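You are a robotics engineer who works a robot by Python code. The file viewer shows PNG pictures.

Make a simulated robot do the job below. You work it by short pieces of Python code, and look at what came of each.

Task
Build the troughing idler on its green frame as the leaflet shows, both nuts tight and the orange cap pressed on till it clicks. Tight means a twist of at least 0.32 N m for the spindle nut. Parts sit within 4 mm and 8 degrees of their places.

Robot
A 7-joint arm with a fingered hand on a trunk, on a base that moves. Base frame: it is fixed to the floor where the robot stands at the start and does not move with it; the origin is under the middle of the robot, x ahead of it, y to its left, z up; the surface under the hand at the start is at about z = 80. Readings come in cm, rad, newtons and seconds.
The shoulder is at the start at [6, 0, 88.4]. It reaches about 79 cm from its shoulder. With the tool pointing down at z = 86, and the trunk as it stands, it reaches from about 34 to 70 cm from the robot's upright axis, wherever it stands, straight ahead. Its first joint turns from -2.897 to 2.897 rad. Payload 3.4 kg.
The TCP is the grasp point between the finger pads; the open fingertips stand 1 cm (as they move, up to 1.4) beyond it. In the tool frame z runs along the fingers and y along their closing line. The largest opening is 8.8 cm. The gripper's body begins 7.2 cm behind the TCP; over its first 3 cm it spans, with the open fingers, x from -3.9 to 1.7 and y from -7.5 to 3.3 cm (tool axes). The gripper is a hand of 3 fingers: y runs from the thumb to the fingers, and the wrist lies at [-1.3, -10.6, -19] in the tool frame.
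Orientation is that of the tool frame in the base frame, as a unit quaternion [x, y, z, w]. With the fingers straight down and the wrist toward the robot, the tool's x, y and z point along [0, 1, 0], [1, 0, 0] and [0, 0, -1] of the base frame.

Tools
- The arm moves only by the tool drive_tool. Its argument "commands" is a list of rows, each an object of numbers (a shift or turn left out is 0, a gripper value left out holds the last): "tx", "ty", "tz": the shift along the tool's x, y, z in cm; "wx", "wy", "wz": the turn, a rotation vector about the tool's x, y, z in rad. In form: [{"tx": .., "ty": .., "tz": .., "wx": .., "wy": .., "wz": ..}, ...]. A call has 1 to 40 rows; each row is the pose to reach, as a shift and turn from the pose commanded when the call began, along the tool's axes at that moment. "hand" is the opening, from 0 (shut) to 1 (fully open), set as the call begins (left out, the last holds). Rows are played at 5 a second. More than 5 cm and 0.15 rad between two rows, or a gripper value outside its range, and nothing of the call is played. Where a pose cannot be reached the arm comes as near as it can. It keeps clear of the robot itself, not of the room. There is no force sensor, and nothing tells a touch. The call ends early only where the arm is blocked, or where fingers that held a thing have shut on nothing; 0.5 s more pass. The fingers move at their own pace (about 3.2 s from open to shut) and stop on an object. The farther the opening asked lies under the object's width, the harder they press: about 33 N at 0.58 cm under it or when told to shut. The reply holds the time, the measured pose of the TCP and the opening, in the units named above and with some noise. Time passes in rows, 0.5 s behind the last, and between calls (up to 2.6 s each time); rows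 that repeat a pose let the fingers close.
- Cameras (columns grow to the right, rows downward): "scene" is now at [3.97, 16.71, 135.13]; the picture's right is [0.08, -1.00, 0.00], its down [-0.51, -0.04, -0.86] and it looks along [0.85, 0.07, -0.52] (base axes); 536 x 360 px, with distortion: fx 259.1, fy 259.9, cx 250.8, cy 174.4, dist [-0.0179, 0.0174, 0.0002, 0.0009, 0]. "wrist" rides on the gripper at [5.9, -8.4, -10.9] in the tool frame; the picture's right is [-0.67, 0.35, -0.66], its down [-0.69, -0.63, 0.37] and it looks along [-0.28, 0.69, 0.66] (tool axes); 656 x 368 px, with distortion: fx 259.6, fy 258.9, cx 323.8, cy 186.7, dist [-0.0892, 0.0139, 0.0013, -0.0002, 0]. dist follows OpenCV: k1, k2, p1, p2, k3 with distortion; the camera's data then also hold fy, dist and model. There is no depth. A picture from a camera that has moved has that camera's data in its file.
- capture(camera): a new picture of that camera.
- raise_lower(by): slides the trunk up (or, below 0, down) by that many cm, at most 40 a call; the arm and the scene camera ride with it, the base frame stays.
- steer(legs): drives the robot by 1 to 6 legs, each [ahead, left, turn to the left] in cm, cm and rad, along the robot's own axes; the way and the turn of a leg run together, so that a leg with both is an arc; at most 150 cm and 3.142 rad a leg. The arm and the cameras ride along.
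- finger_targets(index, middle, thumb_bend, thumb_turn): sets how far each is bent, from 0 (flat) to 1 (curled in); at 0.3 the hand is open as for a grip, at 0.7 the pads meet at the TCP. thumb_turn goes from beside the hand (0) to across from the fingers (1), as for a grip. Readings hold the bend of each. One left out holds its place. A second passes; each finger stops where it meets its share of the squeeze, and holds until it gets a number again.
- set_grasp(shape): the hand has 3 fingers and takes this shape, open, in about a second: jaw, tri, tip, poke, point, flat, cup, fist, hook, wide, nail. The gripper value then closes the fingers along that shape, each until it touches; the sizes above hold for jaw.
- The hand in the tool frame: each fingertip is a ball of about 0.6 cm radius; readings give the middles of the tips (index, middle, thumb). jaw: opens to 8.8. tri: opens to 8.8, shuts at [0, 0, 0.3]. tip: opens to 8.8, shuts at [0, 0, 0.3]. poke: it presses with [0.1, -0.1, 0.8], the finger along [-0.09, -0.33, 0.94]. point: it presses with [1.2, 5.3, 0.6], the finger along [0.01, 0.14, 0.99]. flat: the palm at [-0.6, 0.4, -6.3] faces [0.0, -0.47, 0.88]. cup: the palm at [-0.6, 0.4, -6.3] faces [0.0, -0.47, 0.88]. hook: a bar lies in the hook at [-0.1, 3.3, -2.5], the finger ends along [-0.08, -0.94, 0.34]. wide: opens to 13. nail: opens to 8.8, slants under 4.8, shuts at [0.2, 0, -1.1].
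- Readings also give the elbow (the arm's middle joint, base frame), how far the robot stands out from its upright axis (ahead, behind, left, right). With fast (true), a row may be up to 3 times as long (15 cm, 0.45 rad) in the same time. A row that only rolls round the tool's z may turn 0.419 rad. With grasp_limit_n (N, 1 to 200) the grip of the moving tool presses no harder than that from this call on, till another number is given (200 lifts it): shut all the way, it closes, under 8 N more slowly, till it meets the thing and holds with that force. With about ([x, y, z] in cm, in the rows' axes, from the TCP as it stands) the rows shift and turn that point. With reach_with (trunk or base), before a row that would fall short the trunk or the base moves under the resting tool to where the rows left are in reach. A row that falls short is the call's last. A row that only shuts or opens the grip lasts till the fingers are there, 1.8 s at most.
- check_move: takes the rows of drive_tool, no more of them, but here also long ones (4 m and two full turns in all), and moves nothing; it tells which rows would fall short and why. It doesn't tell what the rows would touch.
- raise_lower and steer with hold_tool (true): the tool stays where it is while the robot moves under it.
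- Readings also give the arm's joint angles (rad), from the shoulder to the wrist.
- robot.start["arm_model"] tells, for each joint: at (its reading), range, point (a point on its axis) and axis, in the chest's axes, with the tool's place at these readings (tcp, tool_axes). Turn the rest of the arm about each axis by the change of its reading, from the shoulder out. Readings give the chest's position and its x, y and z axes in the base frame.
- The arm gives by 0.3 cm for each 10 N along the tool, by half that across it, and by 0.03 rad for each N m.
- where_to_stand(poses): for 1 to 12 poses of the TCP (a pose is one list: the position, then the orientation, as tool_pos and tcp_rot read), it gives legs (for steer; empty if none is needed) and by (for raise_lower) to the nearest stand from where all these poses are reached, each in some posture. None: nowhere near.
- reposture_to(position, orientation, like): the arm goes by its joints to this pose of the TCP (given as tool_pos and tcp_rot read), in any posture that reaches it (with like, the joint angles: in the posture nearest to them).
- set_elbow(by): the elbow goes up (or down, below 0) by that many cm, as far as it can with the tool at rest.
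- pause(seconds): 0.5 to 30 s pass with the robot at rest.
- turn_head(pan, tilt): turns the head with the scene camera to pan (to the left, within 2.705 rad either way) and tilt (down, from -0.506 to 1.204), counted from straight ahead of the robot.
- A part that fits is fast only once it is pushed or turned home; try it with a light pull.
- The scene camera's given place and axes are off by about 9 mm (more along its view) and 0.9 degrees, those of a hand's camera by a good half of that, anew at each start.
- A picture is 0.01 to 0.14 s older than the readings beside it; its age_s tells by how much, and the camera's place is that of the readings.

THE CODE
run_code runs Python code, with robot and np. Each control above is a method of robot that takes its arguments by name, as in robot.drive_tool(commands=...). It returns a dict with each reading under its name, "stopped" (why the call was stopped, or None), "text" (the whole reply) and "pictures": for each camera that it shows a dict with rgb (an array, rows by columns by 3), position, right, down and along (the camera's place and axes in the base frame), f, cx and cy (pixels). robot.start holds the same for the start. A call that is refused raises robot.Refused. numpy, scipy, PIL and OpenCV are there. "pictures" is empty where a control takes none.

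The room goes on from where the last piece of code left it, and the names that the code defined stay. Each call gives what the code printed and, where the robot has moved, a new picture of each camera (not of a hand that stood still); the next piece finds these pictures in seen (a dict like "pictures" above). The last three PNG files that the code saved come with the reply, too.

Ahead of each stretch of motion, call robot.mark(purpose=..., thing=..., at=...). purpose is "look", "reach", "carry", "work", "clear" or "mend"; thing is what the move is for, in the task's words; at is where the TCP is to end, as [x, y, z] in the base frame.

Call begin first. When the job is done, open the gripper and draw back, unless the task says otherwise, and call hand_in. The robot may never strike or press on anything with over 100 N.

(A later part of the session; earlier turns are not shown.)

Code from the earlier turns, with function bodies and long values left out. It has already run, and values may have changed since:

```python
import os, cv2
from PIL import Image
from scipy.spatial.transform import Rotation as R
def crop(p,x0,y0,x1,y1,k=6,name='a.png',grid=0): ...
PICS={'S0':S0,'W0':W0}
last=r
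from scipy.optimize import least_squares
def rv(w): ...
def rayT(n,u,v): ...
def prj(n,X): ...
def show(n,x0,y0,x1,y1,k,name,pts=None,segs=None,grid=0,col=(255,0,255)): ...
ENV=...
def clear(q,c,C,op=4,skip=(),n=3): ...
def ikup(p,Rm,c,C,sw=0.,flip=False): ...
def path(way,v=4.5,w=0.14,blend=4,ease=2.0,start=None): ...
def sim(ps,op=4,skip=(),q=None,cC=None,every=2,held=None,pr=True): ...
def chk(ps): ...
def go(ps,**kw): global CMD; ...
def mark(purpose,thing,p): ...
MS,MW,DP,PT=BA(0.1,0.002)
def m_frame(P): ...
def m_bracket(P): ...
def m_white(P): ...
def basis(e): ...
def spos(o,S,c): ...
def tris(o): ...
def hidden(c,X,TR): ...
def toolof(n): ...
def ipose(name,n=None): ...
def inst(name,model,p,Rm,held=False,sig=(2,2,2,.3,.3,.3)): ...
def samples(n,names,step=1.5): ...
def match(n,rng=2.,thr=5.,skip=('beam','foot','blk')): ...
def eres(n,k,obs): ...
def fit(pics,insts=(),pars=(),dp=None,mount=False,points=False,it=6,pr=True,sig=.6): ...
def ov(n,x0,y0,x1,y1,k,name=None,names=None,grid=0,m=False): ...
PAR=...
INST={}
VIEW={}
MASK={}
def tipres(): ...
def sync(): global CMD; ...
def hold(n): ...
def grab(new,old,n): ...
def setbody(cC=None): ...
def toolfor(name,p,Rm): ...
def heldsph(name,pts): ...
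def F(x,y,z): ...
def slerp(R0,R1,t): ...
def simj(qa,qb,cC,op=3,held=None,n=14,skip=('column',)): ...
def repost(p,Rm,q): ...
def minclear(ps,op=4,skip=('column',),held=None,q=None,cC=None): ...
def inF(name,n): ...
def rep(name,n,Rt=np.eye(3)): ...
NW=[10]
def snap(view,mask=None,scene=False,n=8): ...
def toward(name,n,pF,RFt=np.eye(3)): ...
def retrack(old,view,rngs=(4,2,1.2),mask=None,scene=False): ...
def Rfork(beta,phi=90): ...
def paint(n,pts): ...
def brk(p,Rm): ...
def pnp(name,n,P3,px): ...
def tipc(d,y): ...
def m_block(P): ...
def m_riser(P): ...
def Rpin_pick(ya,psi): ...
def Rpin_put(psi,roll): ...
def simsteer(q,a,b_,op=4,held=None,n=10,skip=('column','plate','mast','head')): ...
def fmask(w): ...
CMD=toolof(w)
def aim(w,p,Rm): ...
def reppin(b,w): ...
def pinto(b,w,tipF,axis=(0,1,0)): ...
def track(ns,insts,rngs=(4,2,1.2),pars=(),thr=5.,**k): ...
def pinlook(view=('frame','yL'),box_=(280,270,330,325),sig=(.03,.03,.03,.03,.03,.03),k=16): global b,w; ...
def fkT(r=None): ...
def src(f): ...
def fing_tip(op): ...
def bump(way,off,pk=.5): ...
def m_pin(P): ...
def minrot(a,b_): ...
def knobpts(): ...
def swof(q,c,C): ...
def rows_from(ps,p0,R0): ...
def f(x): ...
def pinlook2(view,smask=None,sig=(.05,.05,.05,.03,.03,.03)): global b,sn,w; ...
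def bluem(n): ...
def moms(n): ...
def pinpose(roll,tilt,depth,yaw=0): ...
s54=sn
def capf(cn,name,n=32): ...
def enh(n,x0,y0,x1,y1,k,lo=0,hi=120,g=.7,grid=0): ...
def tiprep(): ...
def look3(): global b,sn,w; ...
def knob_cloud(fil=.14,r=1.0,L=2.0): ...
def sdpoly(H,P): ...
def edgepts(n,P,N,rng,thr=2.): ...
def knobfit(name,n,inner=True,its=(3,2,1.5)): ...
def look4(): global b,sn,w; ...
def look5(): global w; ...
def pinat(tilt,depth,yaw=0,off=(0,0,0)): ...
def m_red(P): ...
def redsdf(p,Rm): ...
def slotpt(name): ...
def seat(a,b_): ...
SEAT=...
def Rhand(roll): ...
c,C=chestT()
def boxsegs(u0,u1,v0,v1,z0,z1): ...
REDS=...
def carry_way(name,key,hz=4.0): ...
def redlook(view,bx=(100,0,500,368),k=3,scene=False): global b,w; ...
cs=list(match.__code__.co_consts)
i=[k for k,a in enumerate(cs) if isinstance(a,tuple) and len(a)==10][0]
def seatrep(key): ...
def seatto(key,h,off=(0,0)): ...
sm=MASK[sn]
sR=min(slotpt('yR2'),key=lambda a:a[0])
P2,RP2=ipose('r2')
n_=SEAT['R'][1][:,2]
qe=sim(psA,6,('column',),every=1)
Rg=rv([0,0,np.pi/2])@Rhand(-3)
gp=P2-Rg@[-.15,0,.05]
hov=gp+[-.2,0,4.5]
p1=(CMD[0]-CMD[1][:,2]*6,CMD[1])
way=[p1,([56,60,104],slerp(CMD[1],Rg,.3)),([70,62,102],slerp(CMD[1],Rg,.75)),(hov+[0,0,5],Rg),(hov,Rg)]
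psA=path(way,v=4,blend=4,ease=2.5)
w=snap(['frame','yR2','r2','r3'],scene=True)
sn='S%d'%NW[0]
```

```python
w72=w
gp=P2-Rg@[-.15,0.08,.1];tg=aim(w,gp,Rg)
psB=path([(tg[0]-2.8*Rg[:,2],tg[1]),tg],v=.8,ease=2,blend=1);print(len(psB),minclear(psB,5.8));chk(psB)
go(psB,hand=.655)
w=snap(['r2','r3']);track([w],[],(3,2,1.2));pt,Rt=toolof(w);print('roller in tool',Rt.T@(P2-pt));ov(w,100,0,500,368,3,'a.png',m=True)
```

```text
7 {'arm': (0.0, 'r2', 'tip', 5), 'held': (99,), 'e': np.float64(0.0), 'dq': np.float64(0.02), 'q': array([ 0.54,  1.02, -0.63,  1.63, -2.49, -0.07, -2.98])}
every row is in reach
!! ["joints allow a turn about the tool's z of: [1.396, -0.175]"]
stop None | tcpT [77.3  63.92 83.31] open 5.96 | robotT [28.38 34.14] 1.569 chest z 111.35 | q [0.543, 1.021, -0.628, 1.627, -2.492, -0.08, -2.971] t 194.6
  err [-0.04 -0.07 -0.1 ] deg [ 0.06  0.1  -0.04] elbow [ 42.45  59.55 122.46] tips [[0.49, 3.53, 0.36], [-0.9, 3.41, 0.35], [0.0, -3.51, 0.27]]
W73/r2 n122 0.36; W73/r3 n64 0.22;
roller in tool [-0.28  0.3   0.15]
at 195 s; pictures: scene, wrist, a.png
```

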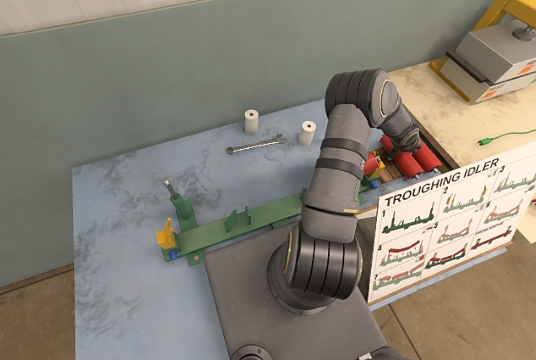

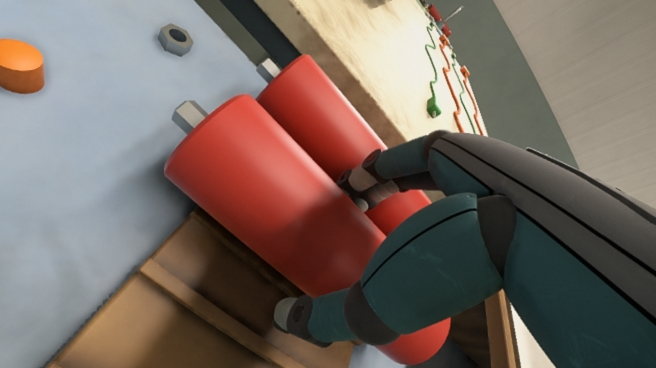

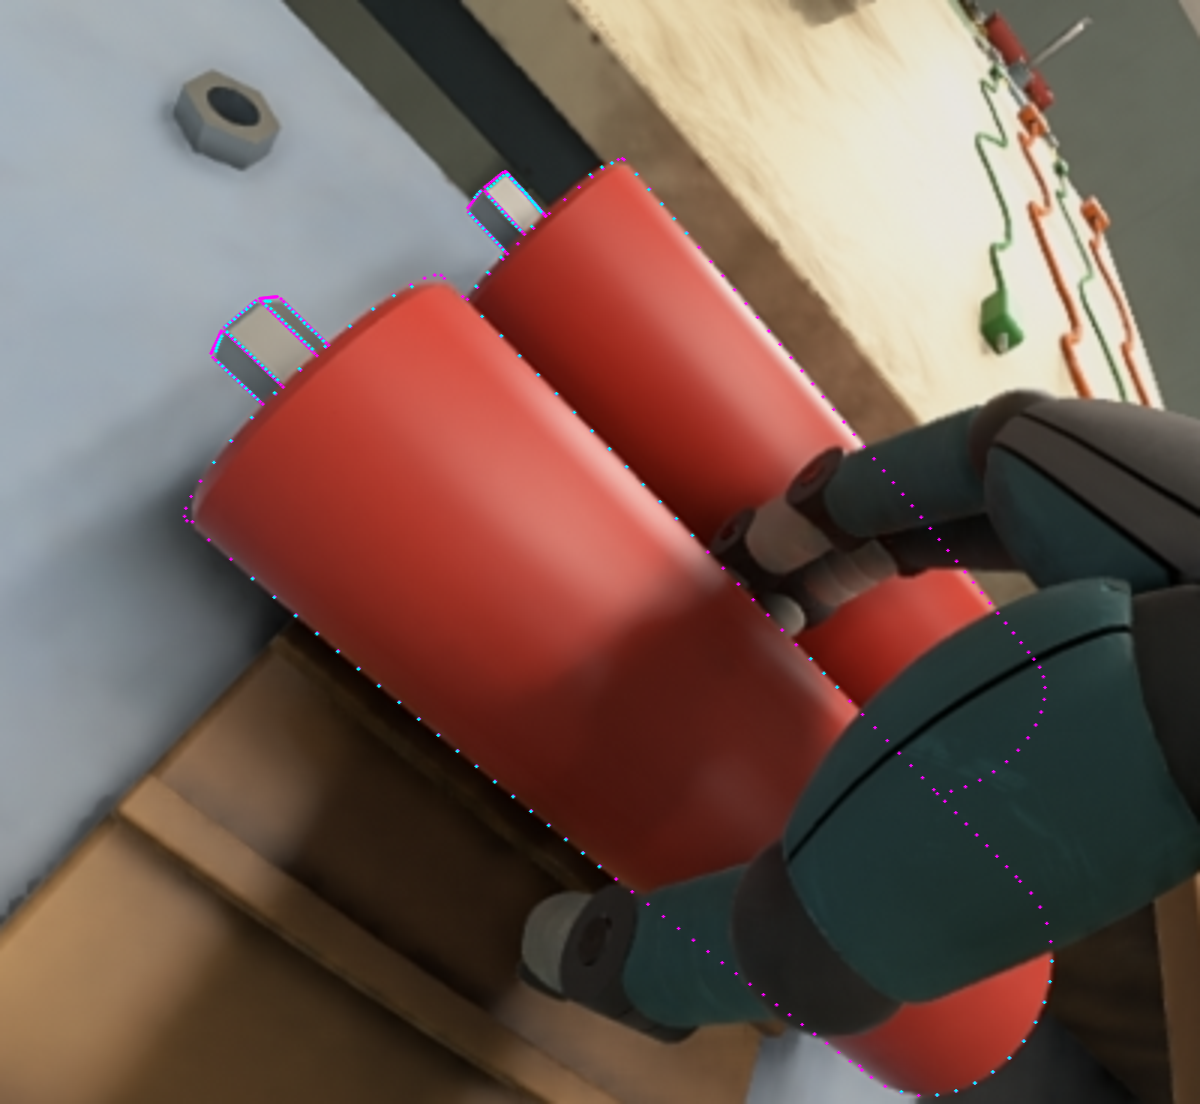

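```python
w73=w;grab('r2_a','r2',w);b='r2_a';ph,Rh=ipose(b);inst(b,'red',[-.2,0,.05],Rh,True);HRD=heldsph(b,REDS);ENV.pop('r2',None)
pcl=(CMD[0]+CMD[1]@[-.08,.27,.1],CMD[1])
Ry,ph_=carry_way(b,'L',5)
W_=[(P2+[0,0,8],Ry(90)),([72,61.5,101],Ry(55)),([60,58.5,104.5],Ry(20)),([40,60,103],Ry(3,.2)),([20,60,100],Ry(0,.9)),(ph_,Ry(0,1))]
psC=path([toolfor(b,p,Rm) for p,Rm in W_],v=3.5,blend=5,ease=3,start=pcl);print(len(psC));qe=sim(psC,5,('column',),held=HRD,every=2);print(swof(qe,c,C),minclear(psC[2:],5,held=HRD));chk(psC)
```

```text
26
0 [77.62 63.87 84.48] [ 0.54  1.   -0.64  1.62 -2.5  -0.11 -2.98] e0.0 dq0.03 [(1.0, 'r3', 'tip'), (1.8, 'cradle', 'tip')] (0.2, 'cradle')
2 [77.36 63.56 90.24] [ 0.44  0.9  -0.79  1.65 -2.53 -0.27 -2.94] e0.0 dq0.11 [(4.8, 'r3', 'tip'), (6.0, 'leaf', 'upper')] (4.4, 'riser')
4 [75.15 62.72 95.72] [ 0.17  0.93 -1.12  1.69 -2.56 -0.53 -2.62] e0.0 dq0.18 [(7.5, 'leaf', 'upper'), (8.9, 'yR', 'tip')] (7.5, 'riser')
6 [72.45 61.81 99.96] [ 0.01  0.99 -1.34  1.68 -2.62 -0.81 -2.32] e0.0 dq0.14 [(7.8, 'leaf', 'sh'), (9.3, 'yR', 'tip')] (7.0, 'yR')
8 [ 67.8   60.55 102.31] [-0.14  1.04 -1.49  1.73 -2.66 -1.04 -2.07] e0.0 dq0.12 [(7.3, 'yR', 'tip'), (7.5, 'rR', 'tip')] (3.4, 'yR')
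10 [ 62.29  59.16 103.89] [-0.29  1.08 -1.61  1.81 -2.68 -1.26 -1.85] e0.0 dq0.11 [(5.3, 'yR', 'tip'), (5.8, 'rR', 'tip')] (3.3, 'rR')
12 [ 55.39  58.92 104.19] [-0.48  1.11 -1.69  1.93 -2.69 -1.44 -1.69] e0.0 dq0.10 [(5.8, 'rR', 'tip'), (5.8, 'spR', 'tip')] (3.1, 'rR')
14 [ 48.49  59.41 103.66] [-0.69  1.15 -1.74  2.04 -2.67 -1.58 -1.56] e0.0 dq0.10 [(7.8, 'leaf', 'sh'), (7.9, 'rR', 'tip')] (2.9, 'rR')
16 [ 41.58  59.87 103.09] [-0.88  1.19 -1.77  2.12 -2.62 -1.74 -1.42] e0.0 dq0.10 [(7.8, 'leaf', 'sh'), (8.6, 'plate', 'tip')] (5.2, 'rR')
18 [ 34.7   60.01 102.19] [-1.07  1.21 -1.77  2.18 -2.55 -1.89 -1.32] e0.0 dq0.09 [(7.4, 'plate', 'tip'), (7.8, 'leaf', 'sh')] (6.9, 'rR')
20 [ 27.83  60.01 101.14] [-1.24  1.2  -1.75  2.23 -2.43 -2.01 -1.21] e0.0 dq0.09 [(6.7, 'plate', 'tip'), (7.8, 'leaf', 'sh')] (6.8, 'plate')
22 [21.01 59.97 99.83] [-1.41  1.07 -1.65  2.26 -2.29 -2.01 -0.97] e0.0 dq0.10 [(5.8, 'plate', 'tip'), (6.6, 'mast', 'upper')] (4.7, 'forkL')
24 [15.63 59.8  97.75] [-1.52  1.07 -1.56  2.26 -2.1  -2.01 -0.84] e0.0 dq0.08 [(4.6, 'plate', 'fing'), (5.2, 'mast', 'upper')] (1.5, 'forkL')
25 [14.59 59.75 97.25] [-1.53  1.07 -1.54  2.25 -2.06 -2.   -0.81] e0.0 dq0.04 [(4.3, 'plate', 'fing'), (4.9, 'mast', 'upper')] (0.9, 'forkL')
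(np.float64(1.0854105265904503), array([  5.97,  44.76, 123.49])) {'arm': (4.3, 'plate', 'fing', 23), 'held': (0.9, 'forkL', 23), 'e': np.float64(0.01), 'dq': np.float64(0.19), 'q': array([-1.53,  1.07, -1.54,  2.25, -2.06, -2.  , -0.81])}
every row is in reach
at 195 s; pictures: scene, wrist
```

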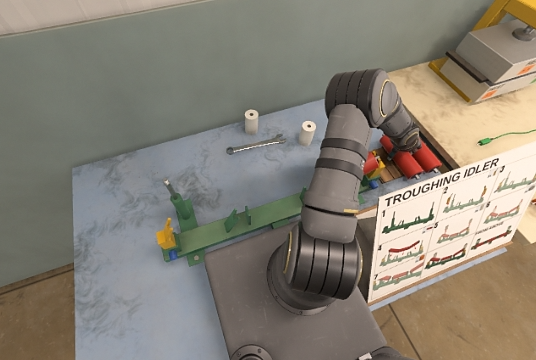

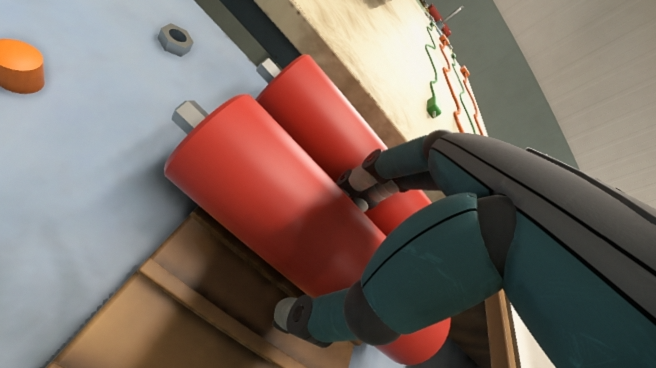

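```python
go([pcl]*7,hand=0,grasp_limit_n=20)
mark('carry','second red roller',SEAT['L'][0])
go(path([(CMD[0]+[-.3,0,7],CMD[1])],v=2,ease=2.5))
redlook(['r3'],(0,0,500,368),2)
HRD=heldsph(b,REDS)
psC=path([toolfor(b,p,Rm) for p,Rm in W_[1:]],v=3.5,blend=5,ease=3);print(minclear(psC,5,held=HRD));chk(psC)
```

```text
!! ["joints allow a turn about the tool's z of: [1.396, -0.175]"]
stop None | tcpT [77.59 63.97 83.12] open 4.03 | robotT [28.38 34.14] 1.569 chest z 111.35 | q [0.553, 1.033, -0.623, 1.609, -2.492, -0.082, -2.972] t 196.4
  err [-0.02  0.06 -0.2 ] deg [ 0.06  0.1  -0.04] elbow [ 42.58  59.48 122.64] tips [[0.5, 2.83, 0.34], [-0.9, 2.85, 0.28], [-0.02, -2.77, 0.24]]
!! ["joints allow a turn about the tool's z of: [1.396, -0.175]"]
stop None | tcpT [77.32 63.8  90.15] open 4.0 | robotT [28.38 34.14] 1.569 chest z 111.35 | q [0.445, 0.881, -0.764, 1.677, -2.534, -0.215, -2.965] t 198.1
  err [ 0.   -0.12 -0.17] deg [-0.06  0.4  -0.04] elbow [ 40.3   58.99 126.03] tips [[0.5, 2.83, 0.34], [-1.05, 2.79, 0.28], [0.11, -2.82, 0.17]]
W74/r2_74 n100 0.22;
r2_74 [-0.12  0.29  0.58] rot [-33.85   1.72   1.42] sd [0.01 0.02 0.03 0.84 0.22 0.08]
in hand [-0.12  0.29  0.58] [-33.85   1.72   1.42] [0. 0. 0. 0. 0. 0.]
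{'arm': (-0.3, 'mast', 'elb', 21), 'held': (0.9, 'forkL', 25), 'e': np.float64(3.72), 'dq': np.float64(0.46), 'q': array([-2.84,  0.29, -2.57,  2.57, -2.41, -1.01, -0.27])}
would fall short: row 20, 21, 22, 23, 24, 25, 26 (row 20: joint 4 at its end (1 is at the shoulder); short by 1.2 cm and 0.017 rad; the last pose is in reach with the trunk moved by -10.0 cm; with reach_with the robot looks for a place from which the rows are in reach)
at 198 s; pictures: scene, wrist, a.png
```

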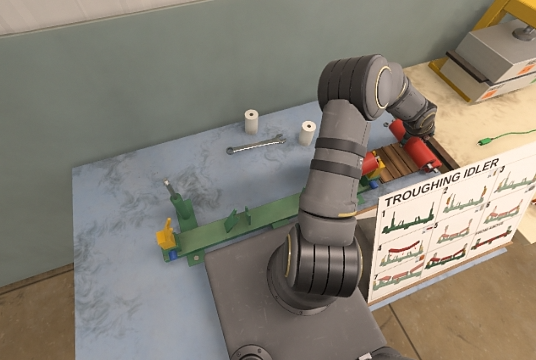

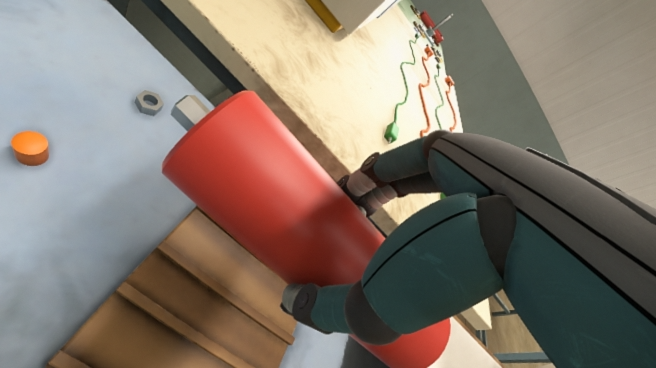

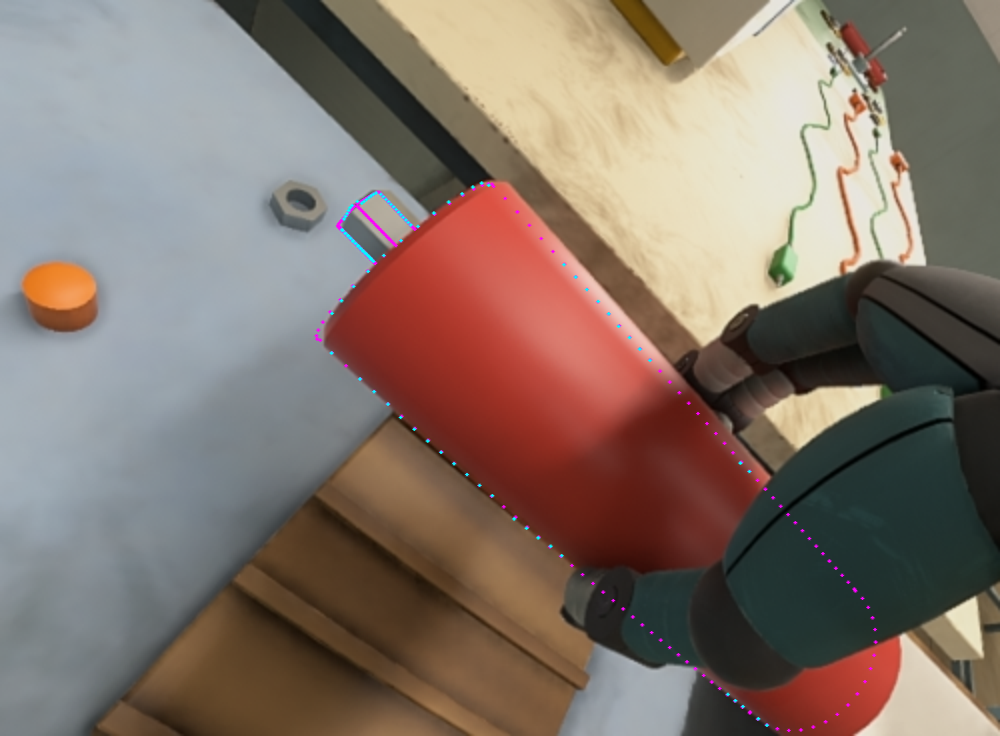

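```python
a_=np.linspace(0,2*np.pi,90,endpoint=False)
RC_=np.vstack([np.c_[x_+0*a_,r_*np.cos(a_),r_*np.sin(a_)] for x_,r_ in [(7.9,2.38),(7.78,2.5),(-7.9,2.38),(-7.78,2.5)]+[(t,2.5) for t in np.linspace(-6.5,6.5,9)]])
HANDM=np.array(cs[i] if isinstance(cs[i],tuple) and len(cs[i])==10 else [a for a in cs if isinstance(a,tuple) and len(a)==17][0],np.float32)
def undist(n,P):
    p=PICS[n];K=np.array([[p['f'],0,p['cx']],[0,p.get('fy',p['f']),p['cy']],[0,0,1]]);return cv2.undistortPoints(np.array(P,float).reshape(-1,1,2),K,np.array(p['dist'],float),P=K)[:,0]
def redfit(name,n,fixroll=True):
    I=INST[name];im=PICS[n]['rgb'].astype(float);sc=(im[...,0]-1.0*im[...,1]-.6*np.abs(im[...,1]-im[...,2]))/(im[...,0]+10)
    m=cv2.morphologyEx((sc>.17).astype(np.uint8),cv2.MORPH_OPEN,np.ones((3,3)));E=np.vstack([c_[:,0] for c_ in cv2.findContours(m,cv2.RETR_LIST,cv2.CHAIN_APPROX_NONE)[0] if len(c_)>40]).astype(float)
    polys=[HANDM]+[np.array(a,np.float32) for a in MASK[n]]
    E=E[[all(cv2.pointPolygonTest(pl,tuple(e),True)<-3 for pl in polys) and 1<e[1]<366 for e in E]][::2]
    p,Rm=ipose(name,n);E=E[np.abs(sdpoly(undist(n,prj(n,p+RC_@Rm.T)),undist(n,E)))<22];Eu=undist(n,E);x0=I['x'].copy()
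    def f(x):
        I['x'][:]=x;p,Rm=ipose(name,n);return np.r_[sdpoly(undist(n,prj(n,p+RC_@Rm.T)),Eu)+.5,(x-x0)*[1,3,3,300,3,3]]
    o=least_squares(f,x0,loss='soft_l1',f_scale=2.);o=least_squares(f,o.x,loss='cauchy',f_scale=.7);print('sil',len(E),np.median(np.abs(f(o.x)[:-6])).round(2),ipose(name)[0])
def redlook(view,bx=(100,0,500,368),k=3,scene=False,new=True):
    global b,w,sn
    old=b;b=old.split('_')[0]+'_%d'%(NW[0]+1)+('' if new else 'b');inst(b,'red',*ipose(old),True,sig=(.3,.3,.3,.15,.1,.1))
    if new: w=snap([b]+list(view),None,scene=scene,n=12);sn='S%d'%NW[0]
    VIEW[w]=[b]+list(view);redfit(b,w);track([w],[b],(2.5,2,1.2),thr=4);ph,Rh=ipose(b);print('in hand',ph,np.degrees(R.from_matrix(Rh@ipose(old)[1].T).as_rotvec()),DP[w]);ov(w,*bx,k,'a.png',m=True)
b='r2_a';redlook([],(140,60,470,368),3,new=False)
HRD=heldsph(b,REDS)
psC=path([toolfor(b,p,Rm) for p,Rm in W_[1:]],v=3.5,blend=5,ease=3);print(minclear(psC,5,held=HRD));chk(psC)
```

```text
sil 209 0.65 [-0.27 -0.11 -0.2 ]
W74/r2_75b n125 0.22;
r2_75b [-0.28 -0.01 -0.07] rot [2.64 1.76 0.8 ] sd [0.01 0.01 0.01 0.61 0.1  0.09]
in hand [-0.28 -0.01 -0.07] [2.64 1.76 0.8 ] [ 0.  0.  0. -0. -0. -0.]
{'arm': (4.3, 'plate', 'fing', 23), 'held': (0.9, 'forkL', 23), 'e': np.float64(0.01), 'dq': np.float64(0.17), 'q': array([-1.48,  1.04, -1.49,  2.22, -2.09, -2.  , -0.84])}
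every row is in reach
at 198 s; pictures: scene, wrist, a.png
```

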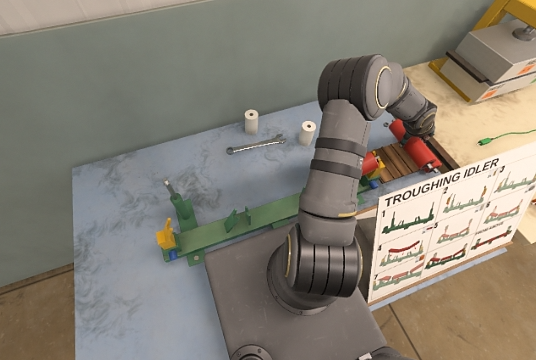

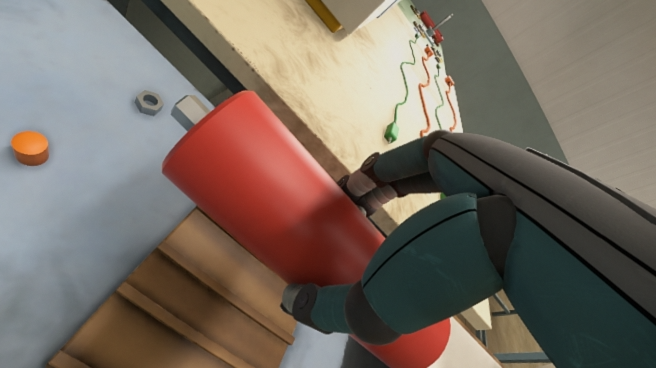

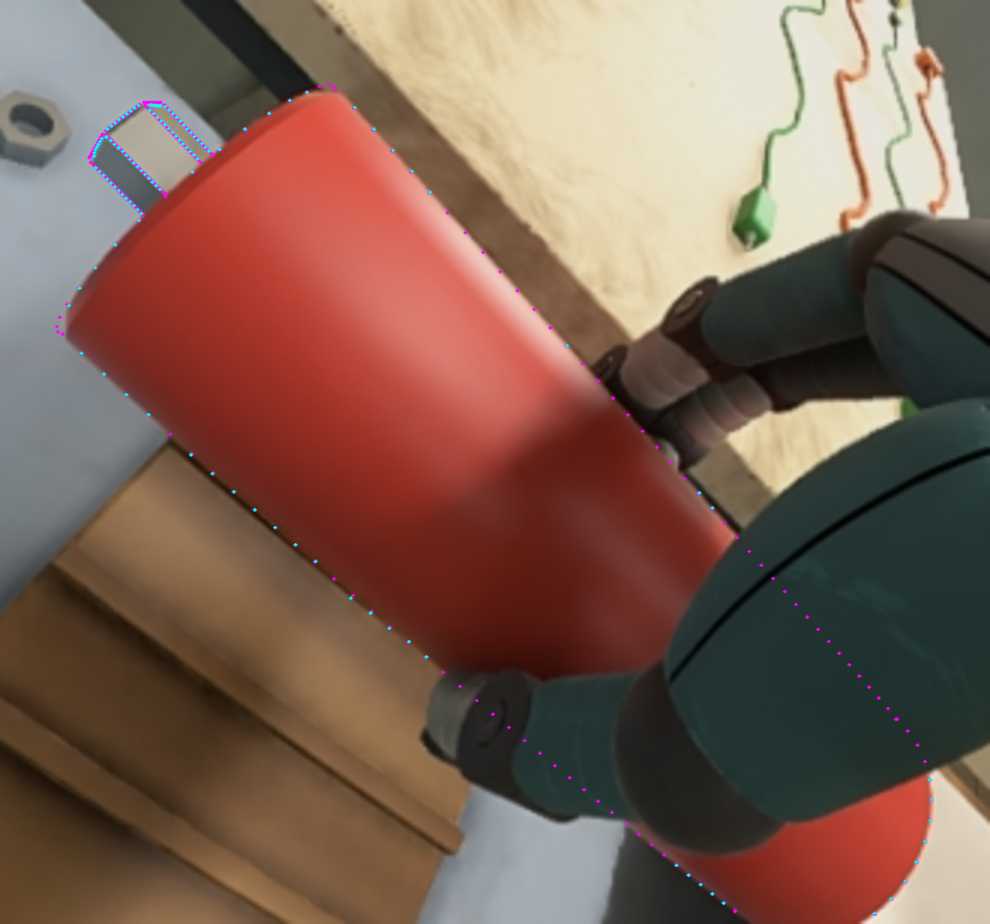

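```python
w74=w
go(psC);print(swof(np.array(last['joint angles']),c,C))
redlook(['frame','yL','yR2','rR'],(0,0,656,368),2,scene=True);seatrep('L')
```

```text
!! ["joints allow a turn about the tool's z of: [1.396, -1.047]"]
stop None | tcpT [14.27 59.71 96.87] open 4.0 | robotT [28.38 34.14] 1.569 chest z 111.3 | q [-1.396, 0.7, -1.312, 2.22, -2.246, -1.749, -0.661] t 203.9
  err [-0.33 -0.02 -0.23] deg [ 0.1  -0.02 -0.32] elbow [ 11.83  46.64 130.81] tips [[0.5, 2.83, 0.34], [-1.05, 2.79, 0.28], [-0.01, -2.81, 0.18]]
(np.float64(0.6742534273405073), array([ 12.18,  46.72, 130.53]))
sil 201 0.3 [-0.24 -0.06 -0.23]
W75/r2_75 n99 0.32; W75/frame n474 0.19; W75/yL n152 0.19;
r2_75 [-0.28 -0.   -0.1 ] rot [ 0.66 -0.89 -0.84] sd [0.01 0.01 0.01 0.82 0.12 0.1 ]
in hand [-0.28 -0.   -0.1 ] [ 0.66 -0.89 -0.84] [-0.05 -0.04 -0.04  0.   -0.    0.  ]
centre [-0.03 -0.14  4.76] rot [0.7  0.89 0.64] stubs [-8.52 -0.23  4.89] [ 8.47 -0.04  4.62]
at 204 s; pictures: scene, wrist, a.png
```

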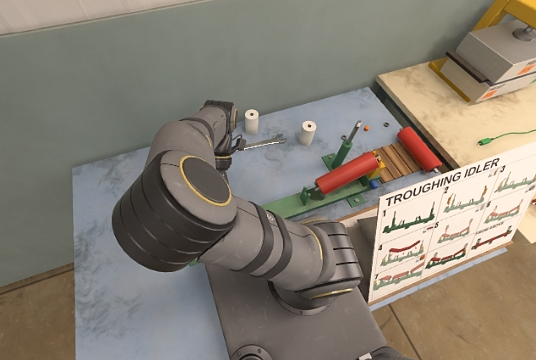

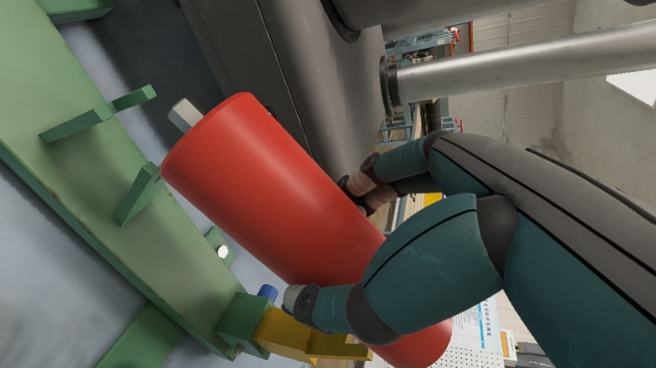

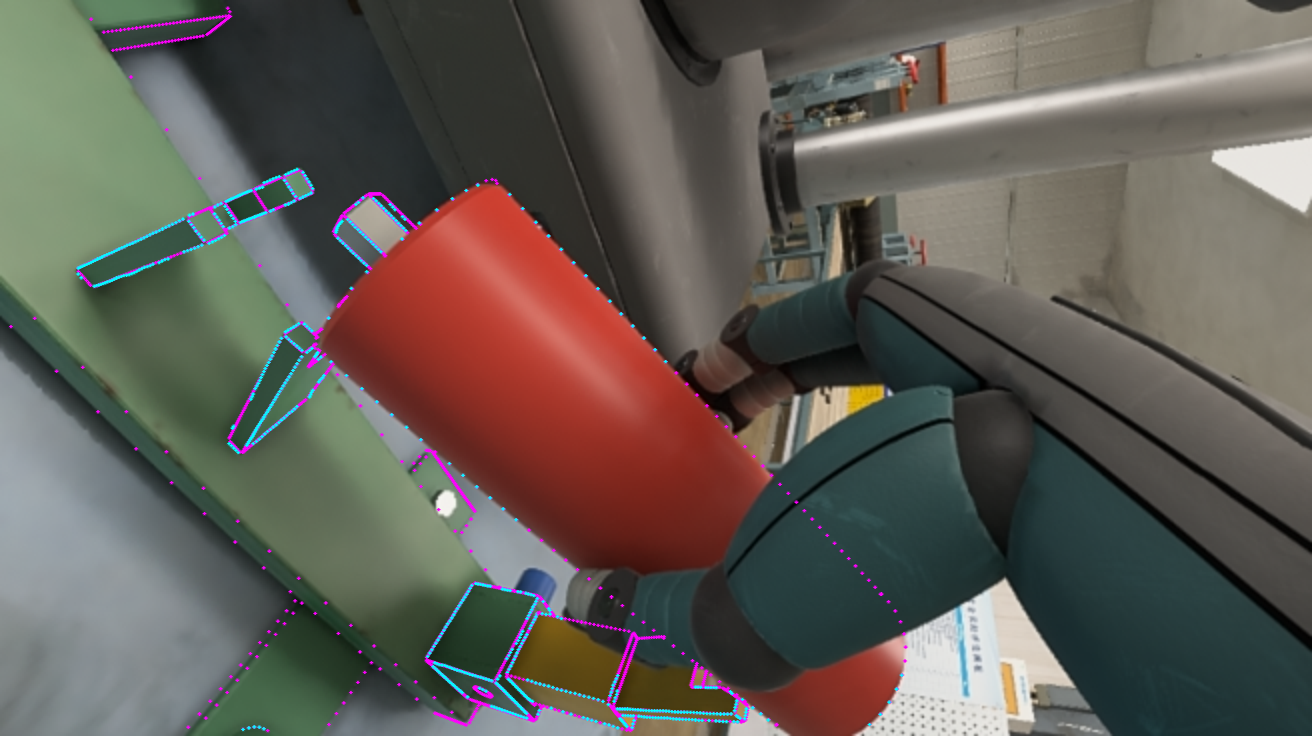

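```python
s75=sn
go(path([seatto('L',4.25),seatto('L',2.5)],v=.6,blend=.5,ease=1.5))
redlook(['frame','yL'],(100,60,470,368),3);seatrep('L')
```

```text
!! ["joints allow a turn about the tool's z of: [1.396, -1.222]"]
stop None | tcpT [13.49 59.98 95.08] open 4.0 | robotT [28.38 34.14] 1.569 chest z 111.3 | q [-1.349, 0.754, -1.227, 2.194, -2.197, -1.731, -0.654] t 205.4
  err [-0.17  0.11  0.03] deg [ 0.07 -0.14  0.14] elbow [ 11.16  47.65 129.54] tips [[0.5, 2.83, 0.34], [-1.05, 2.79, 0.28], [-0.01, -2.81, 0.18]]
sil 203 0.34 [-0.25 -0.05 -0.22]
W76/r2_76 n98 0.22; W76/frame n433 0.17; W76/yL n112 0.15;
r2_76 [-0.27 -0.   -0.11] rot [ 0.38  0.02 -0.16] sd [0.01 0.01 0.01 0.66 0.12 0.11]
in hand [-0.27 -0.   -0.11] [ 0.38  0.02 -0.16] [ 0.03 -0.16 -0.08  0.   -0.    0.  ]
centre [0.06 0.06 2.72] rot [ 0.17 -0.05  0.37] stubs [-8.44  0.    2.71] [8.56 0.11 2.73]
at 205 s; pictures: scene, wrist, a.png
```

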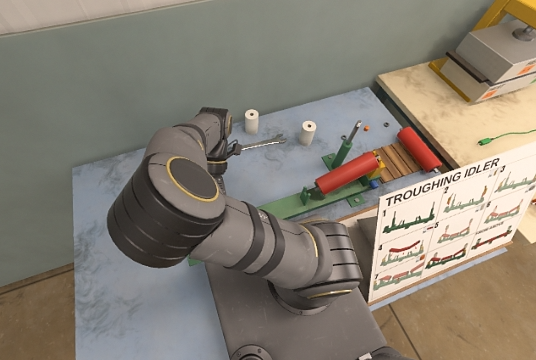

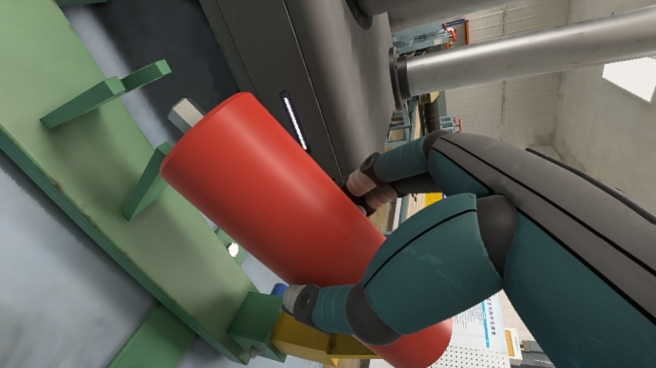

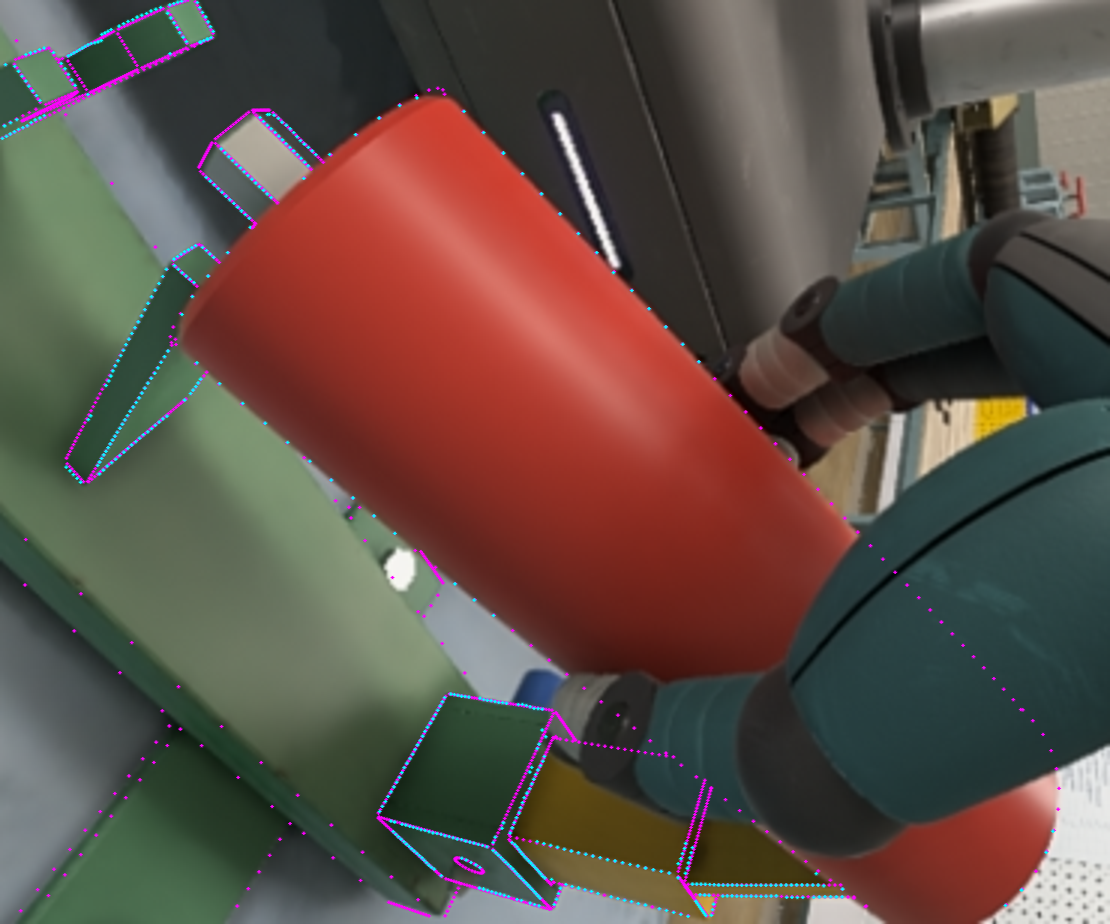

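```python
go(path([seatto('L',-.15,(.08,.02))],v=.45,ease=1.5))
redlook(['frame','yL'],(100,60,470,368),3);seatrep('L')
```

```text
!! ["joints allow a turn about the tool's z of: [1.396, -1.222]"]
stop None | tcpT [12.6  60.   92.51] open 3.96 | robotT [28.38 34.14] 1.569 chest z 111.31 | q [-1.314, 0.81, -1.138, 2.182, -2.126, -1.689, -0.665] t 207.4
  err [0.14 0.17 0.07] deg [ 0.35 -0.19  0.31] elbow [ 10.33  48.61 128.36] tips [[0.5, 2.83, 0.34], [-1.05, 2.79, 0.28], [-0.01, -2.81, 0.18]]
sil 203 0.35 [-0.26 -0.03 -0.23]
W77/r2_77 n84 0.32; W77/frame n571 0.25; W77/yL n74 0.17;
r2_77 [-0.32 -0.07 -0.23] rot [-0.48 -1.09  1.05] sd [0.01 0.02 0.03 1.18 0.19 0.13]
in hand [-0.32 -0.07 -0.23] [-0.48 -1.09  1.05] [-0.02 -0.04 -0.01  0.   -0.    0.  ]
centre [0.08 0.11 0.09] rot [-0.3   0.99 -0.78] stubs [-8.41  0.22  0.24] [ 8.58 -0.01 -0.05]
at 207 s; pictures: scene, wrist, a.png
```

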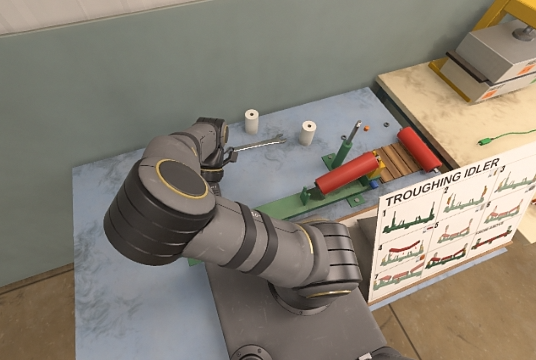

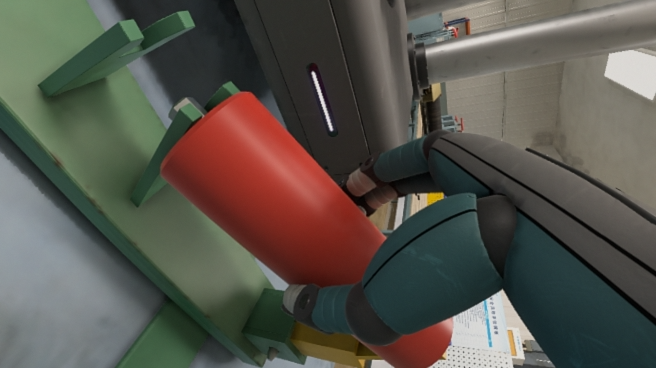

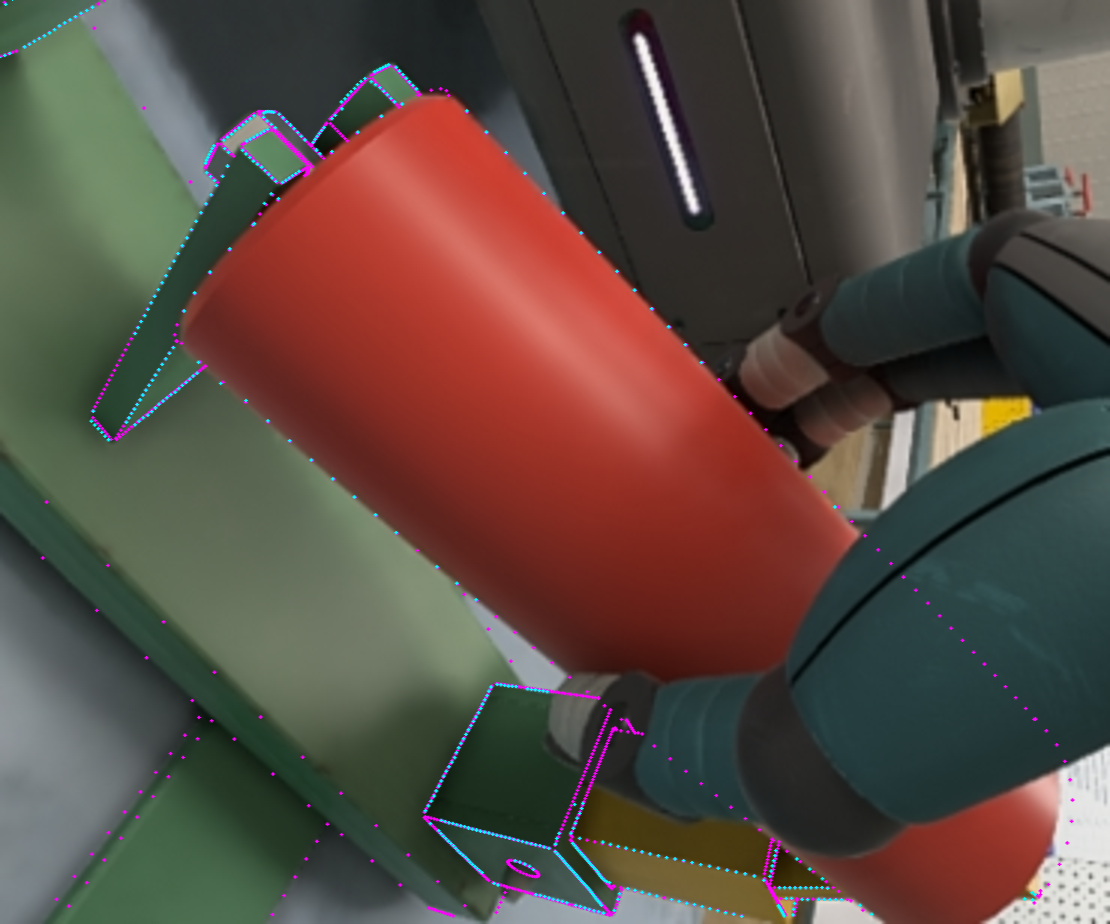

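```python
mark('clear','second red roller',SEAT['L'][0]+[3,0,7])
go([(CMD[0]+SEAT['L'][1][:,2]*.1,CMD[1])]*4,hand=.7)
inst('rL','red',SEAT['L'][0]+.27*SEAT['L'][1][:,0],SEAT['L'][1],False,sig=(.5,.1,.5,.1,.03,.02));ENV['rL']=redsdf(*ipose('rL'));b='rL'
w=snap(['frame','yL','rL']);track([w],['rL'],(4,3,2,1.2));seatrep('L');ov(w,100,60,470,368,3,'a.png',m=True)
ims=[]
for n in (w72,w73,w74):
    ims.append(show(n,180,0,400,200,2,None,segs=[np.linspace([u_,60,z_],[u_,90,z_],30) for u_,z_ in ((90,86),(89,80))],grid=20))
Image.fromarray(np.hstack(ims)).save('b.png')
def line_uz(obs):
    A=[];bb_=[]
    for n,u_,v_ in obs:
        c_,d=rayT(n,u_,v_);nn=np.array([d[2],-d[0]]);nn/=np.linalg.norm(nn);A.append(nn);bb_.append(nn@c_[[0,2]])
    x=np.linalg.lstsq(np.array(A),np.array(bb_),rcond=None)[0];return x,np.array(A)@x-bb_
print(line_uz([(w72,317,108),(w73,359,82),(s54,440,147)]))
crop(PICS[s54],395,110,465,180,10,'c.png',10)
```

```text
!! ["joints allow a turn about the tool's z of: [1.396, -1.222]"]
stop None | tcpT [12.54 59.81 92.57] open 6.24 | robotT [28.38 34.14] 1.569 chest z 111.3 | q [-1.311, 0.81, -1.134, 2.187, -2.124, -1.693, -0.663] t 208.5
  err [ 0.05 -0.02  0.04] deg [-0.12  0.02 -0.22] elbow [ 10.55  48.42 128.2 ] tips [[0.46, 3.62, 0.39], [-0.96, 3.75, 0.3], [0.0, -3.84, 0.29]]
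W78/frame n504 0.23; W78/yL n39 0.27; W78/rL n93 0.26;
rL [12.48 59.75 92.63] rot [ 0.51 -0.01 -0.4 ] sd [0.01 0.01 0.01 0.71 0.1  0.33]
centre [ 0.26  0.   -0.03] rot [ 0.63 -0.01 -0.14] stubs [-8.24  0.02 -0.03] [ 8.76 -0.02 -0.02]
(array([89.8 , 85.55]), array([ 0.2 , -0.12, -0.09]))
at 209 s; pictures: scene, wrist, a.png, b.png, c.png
```

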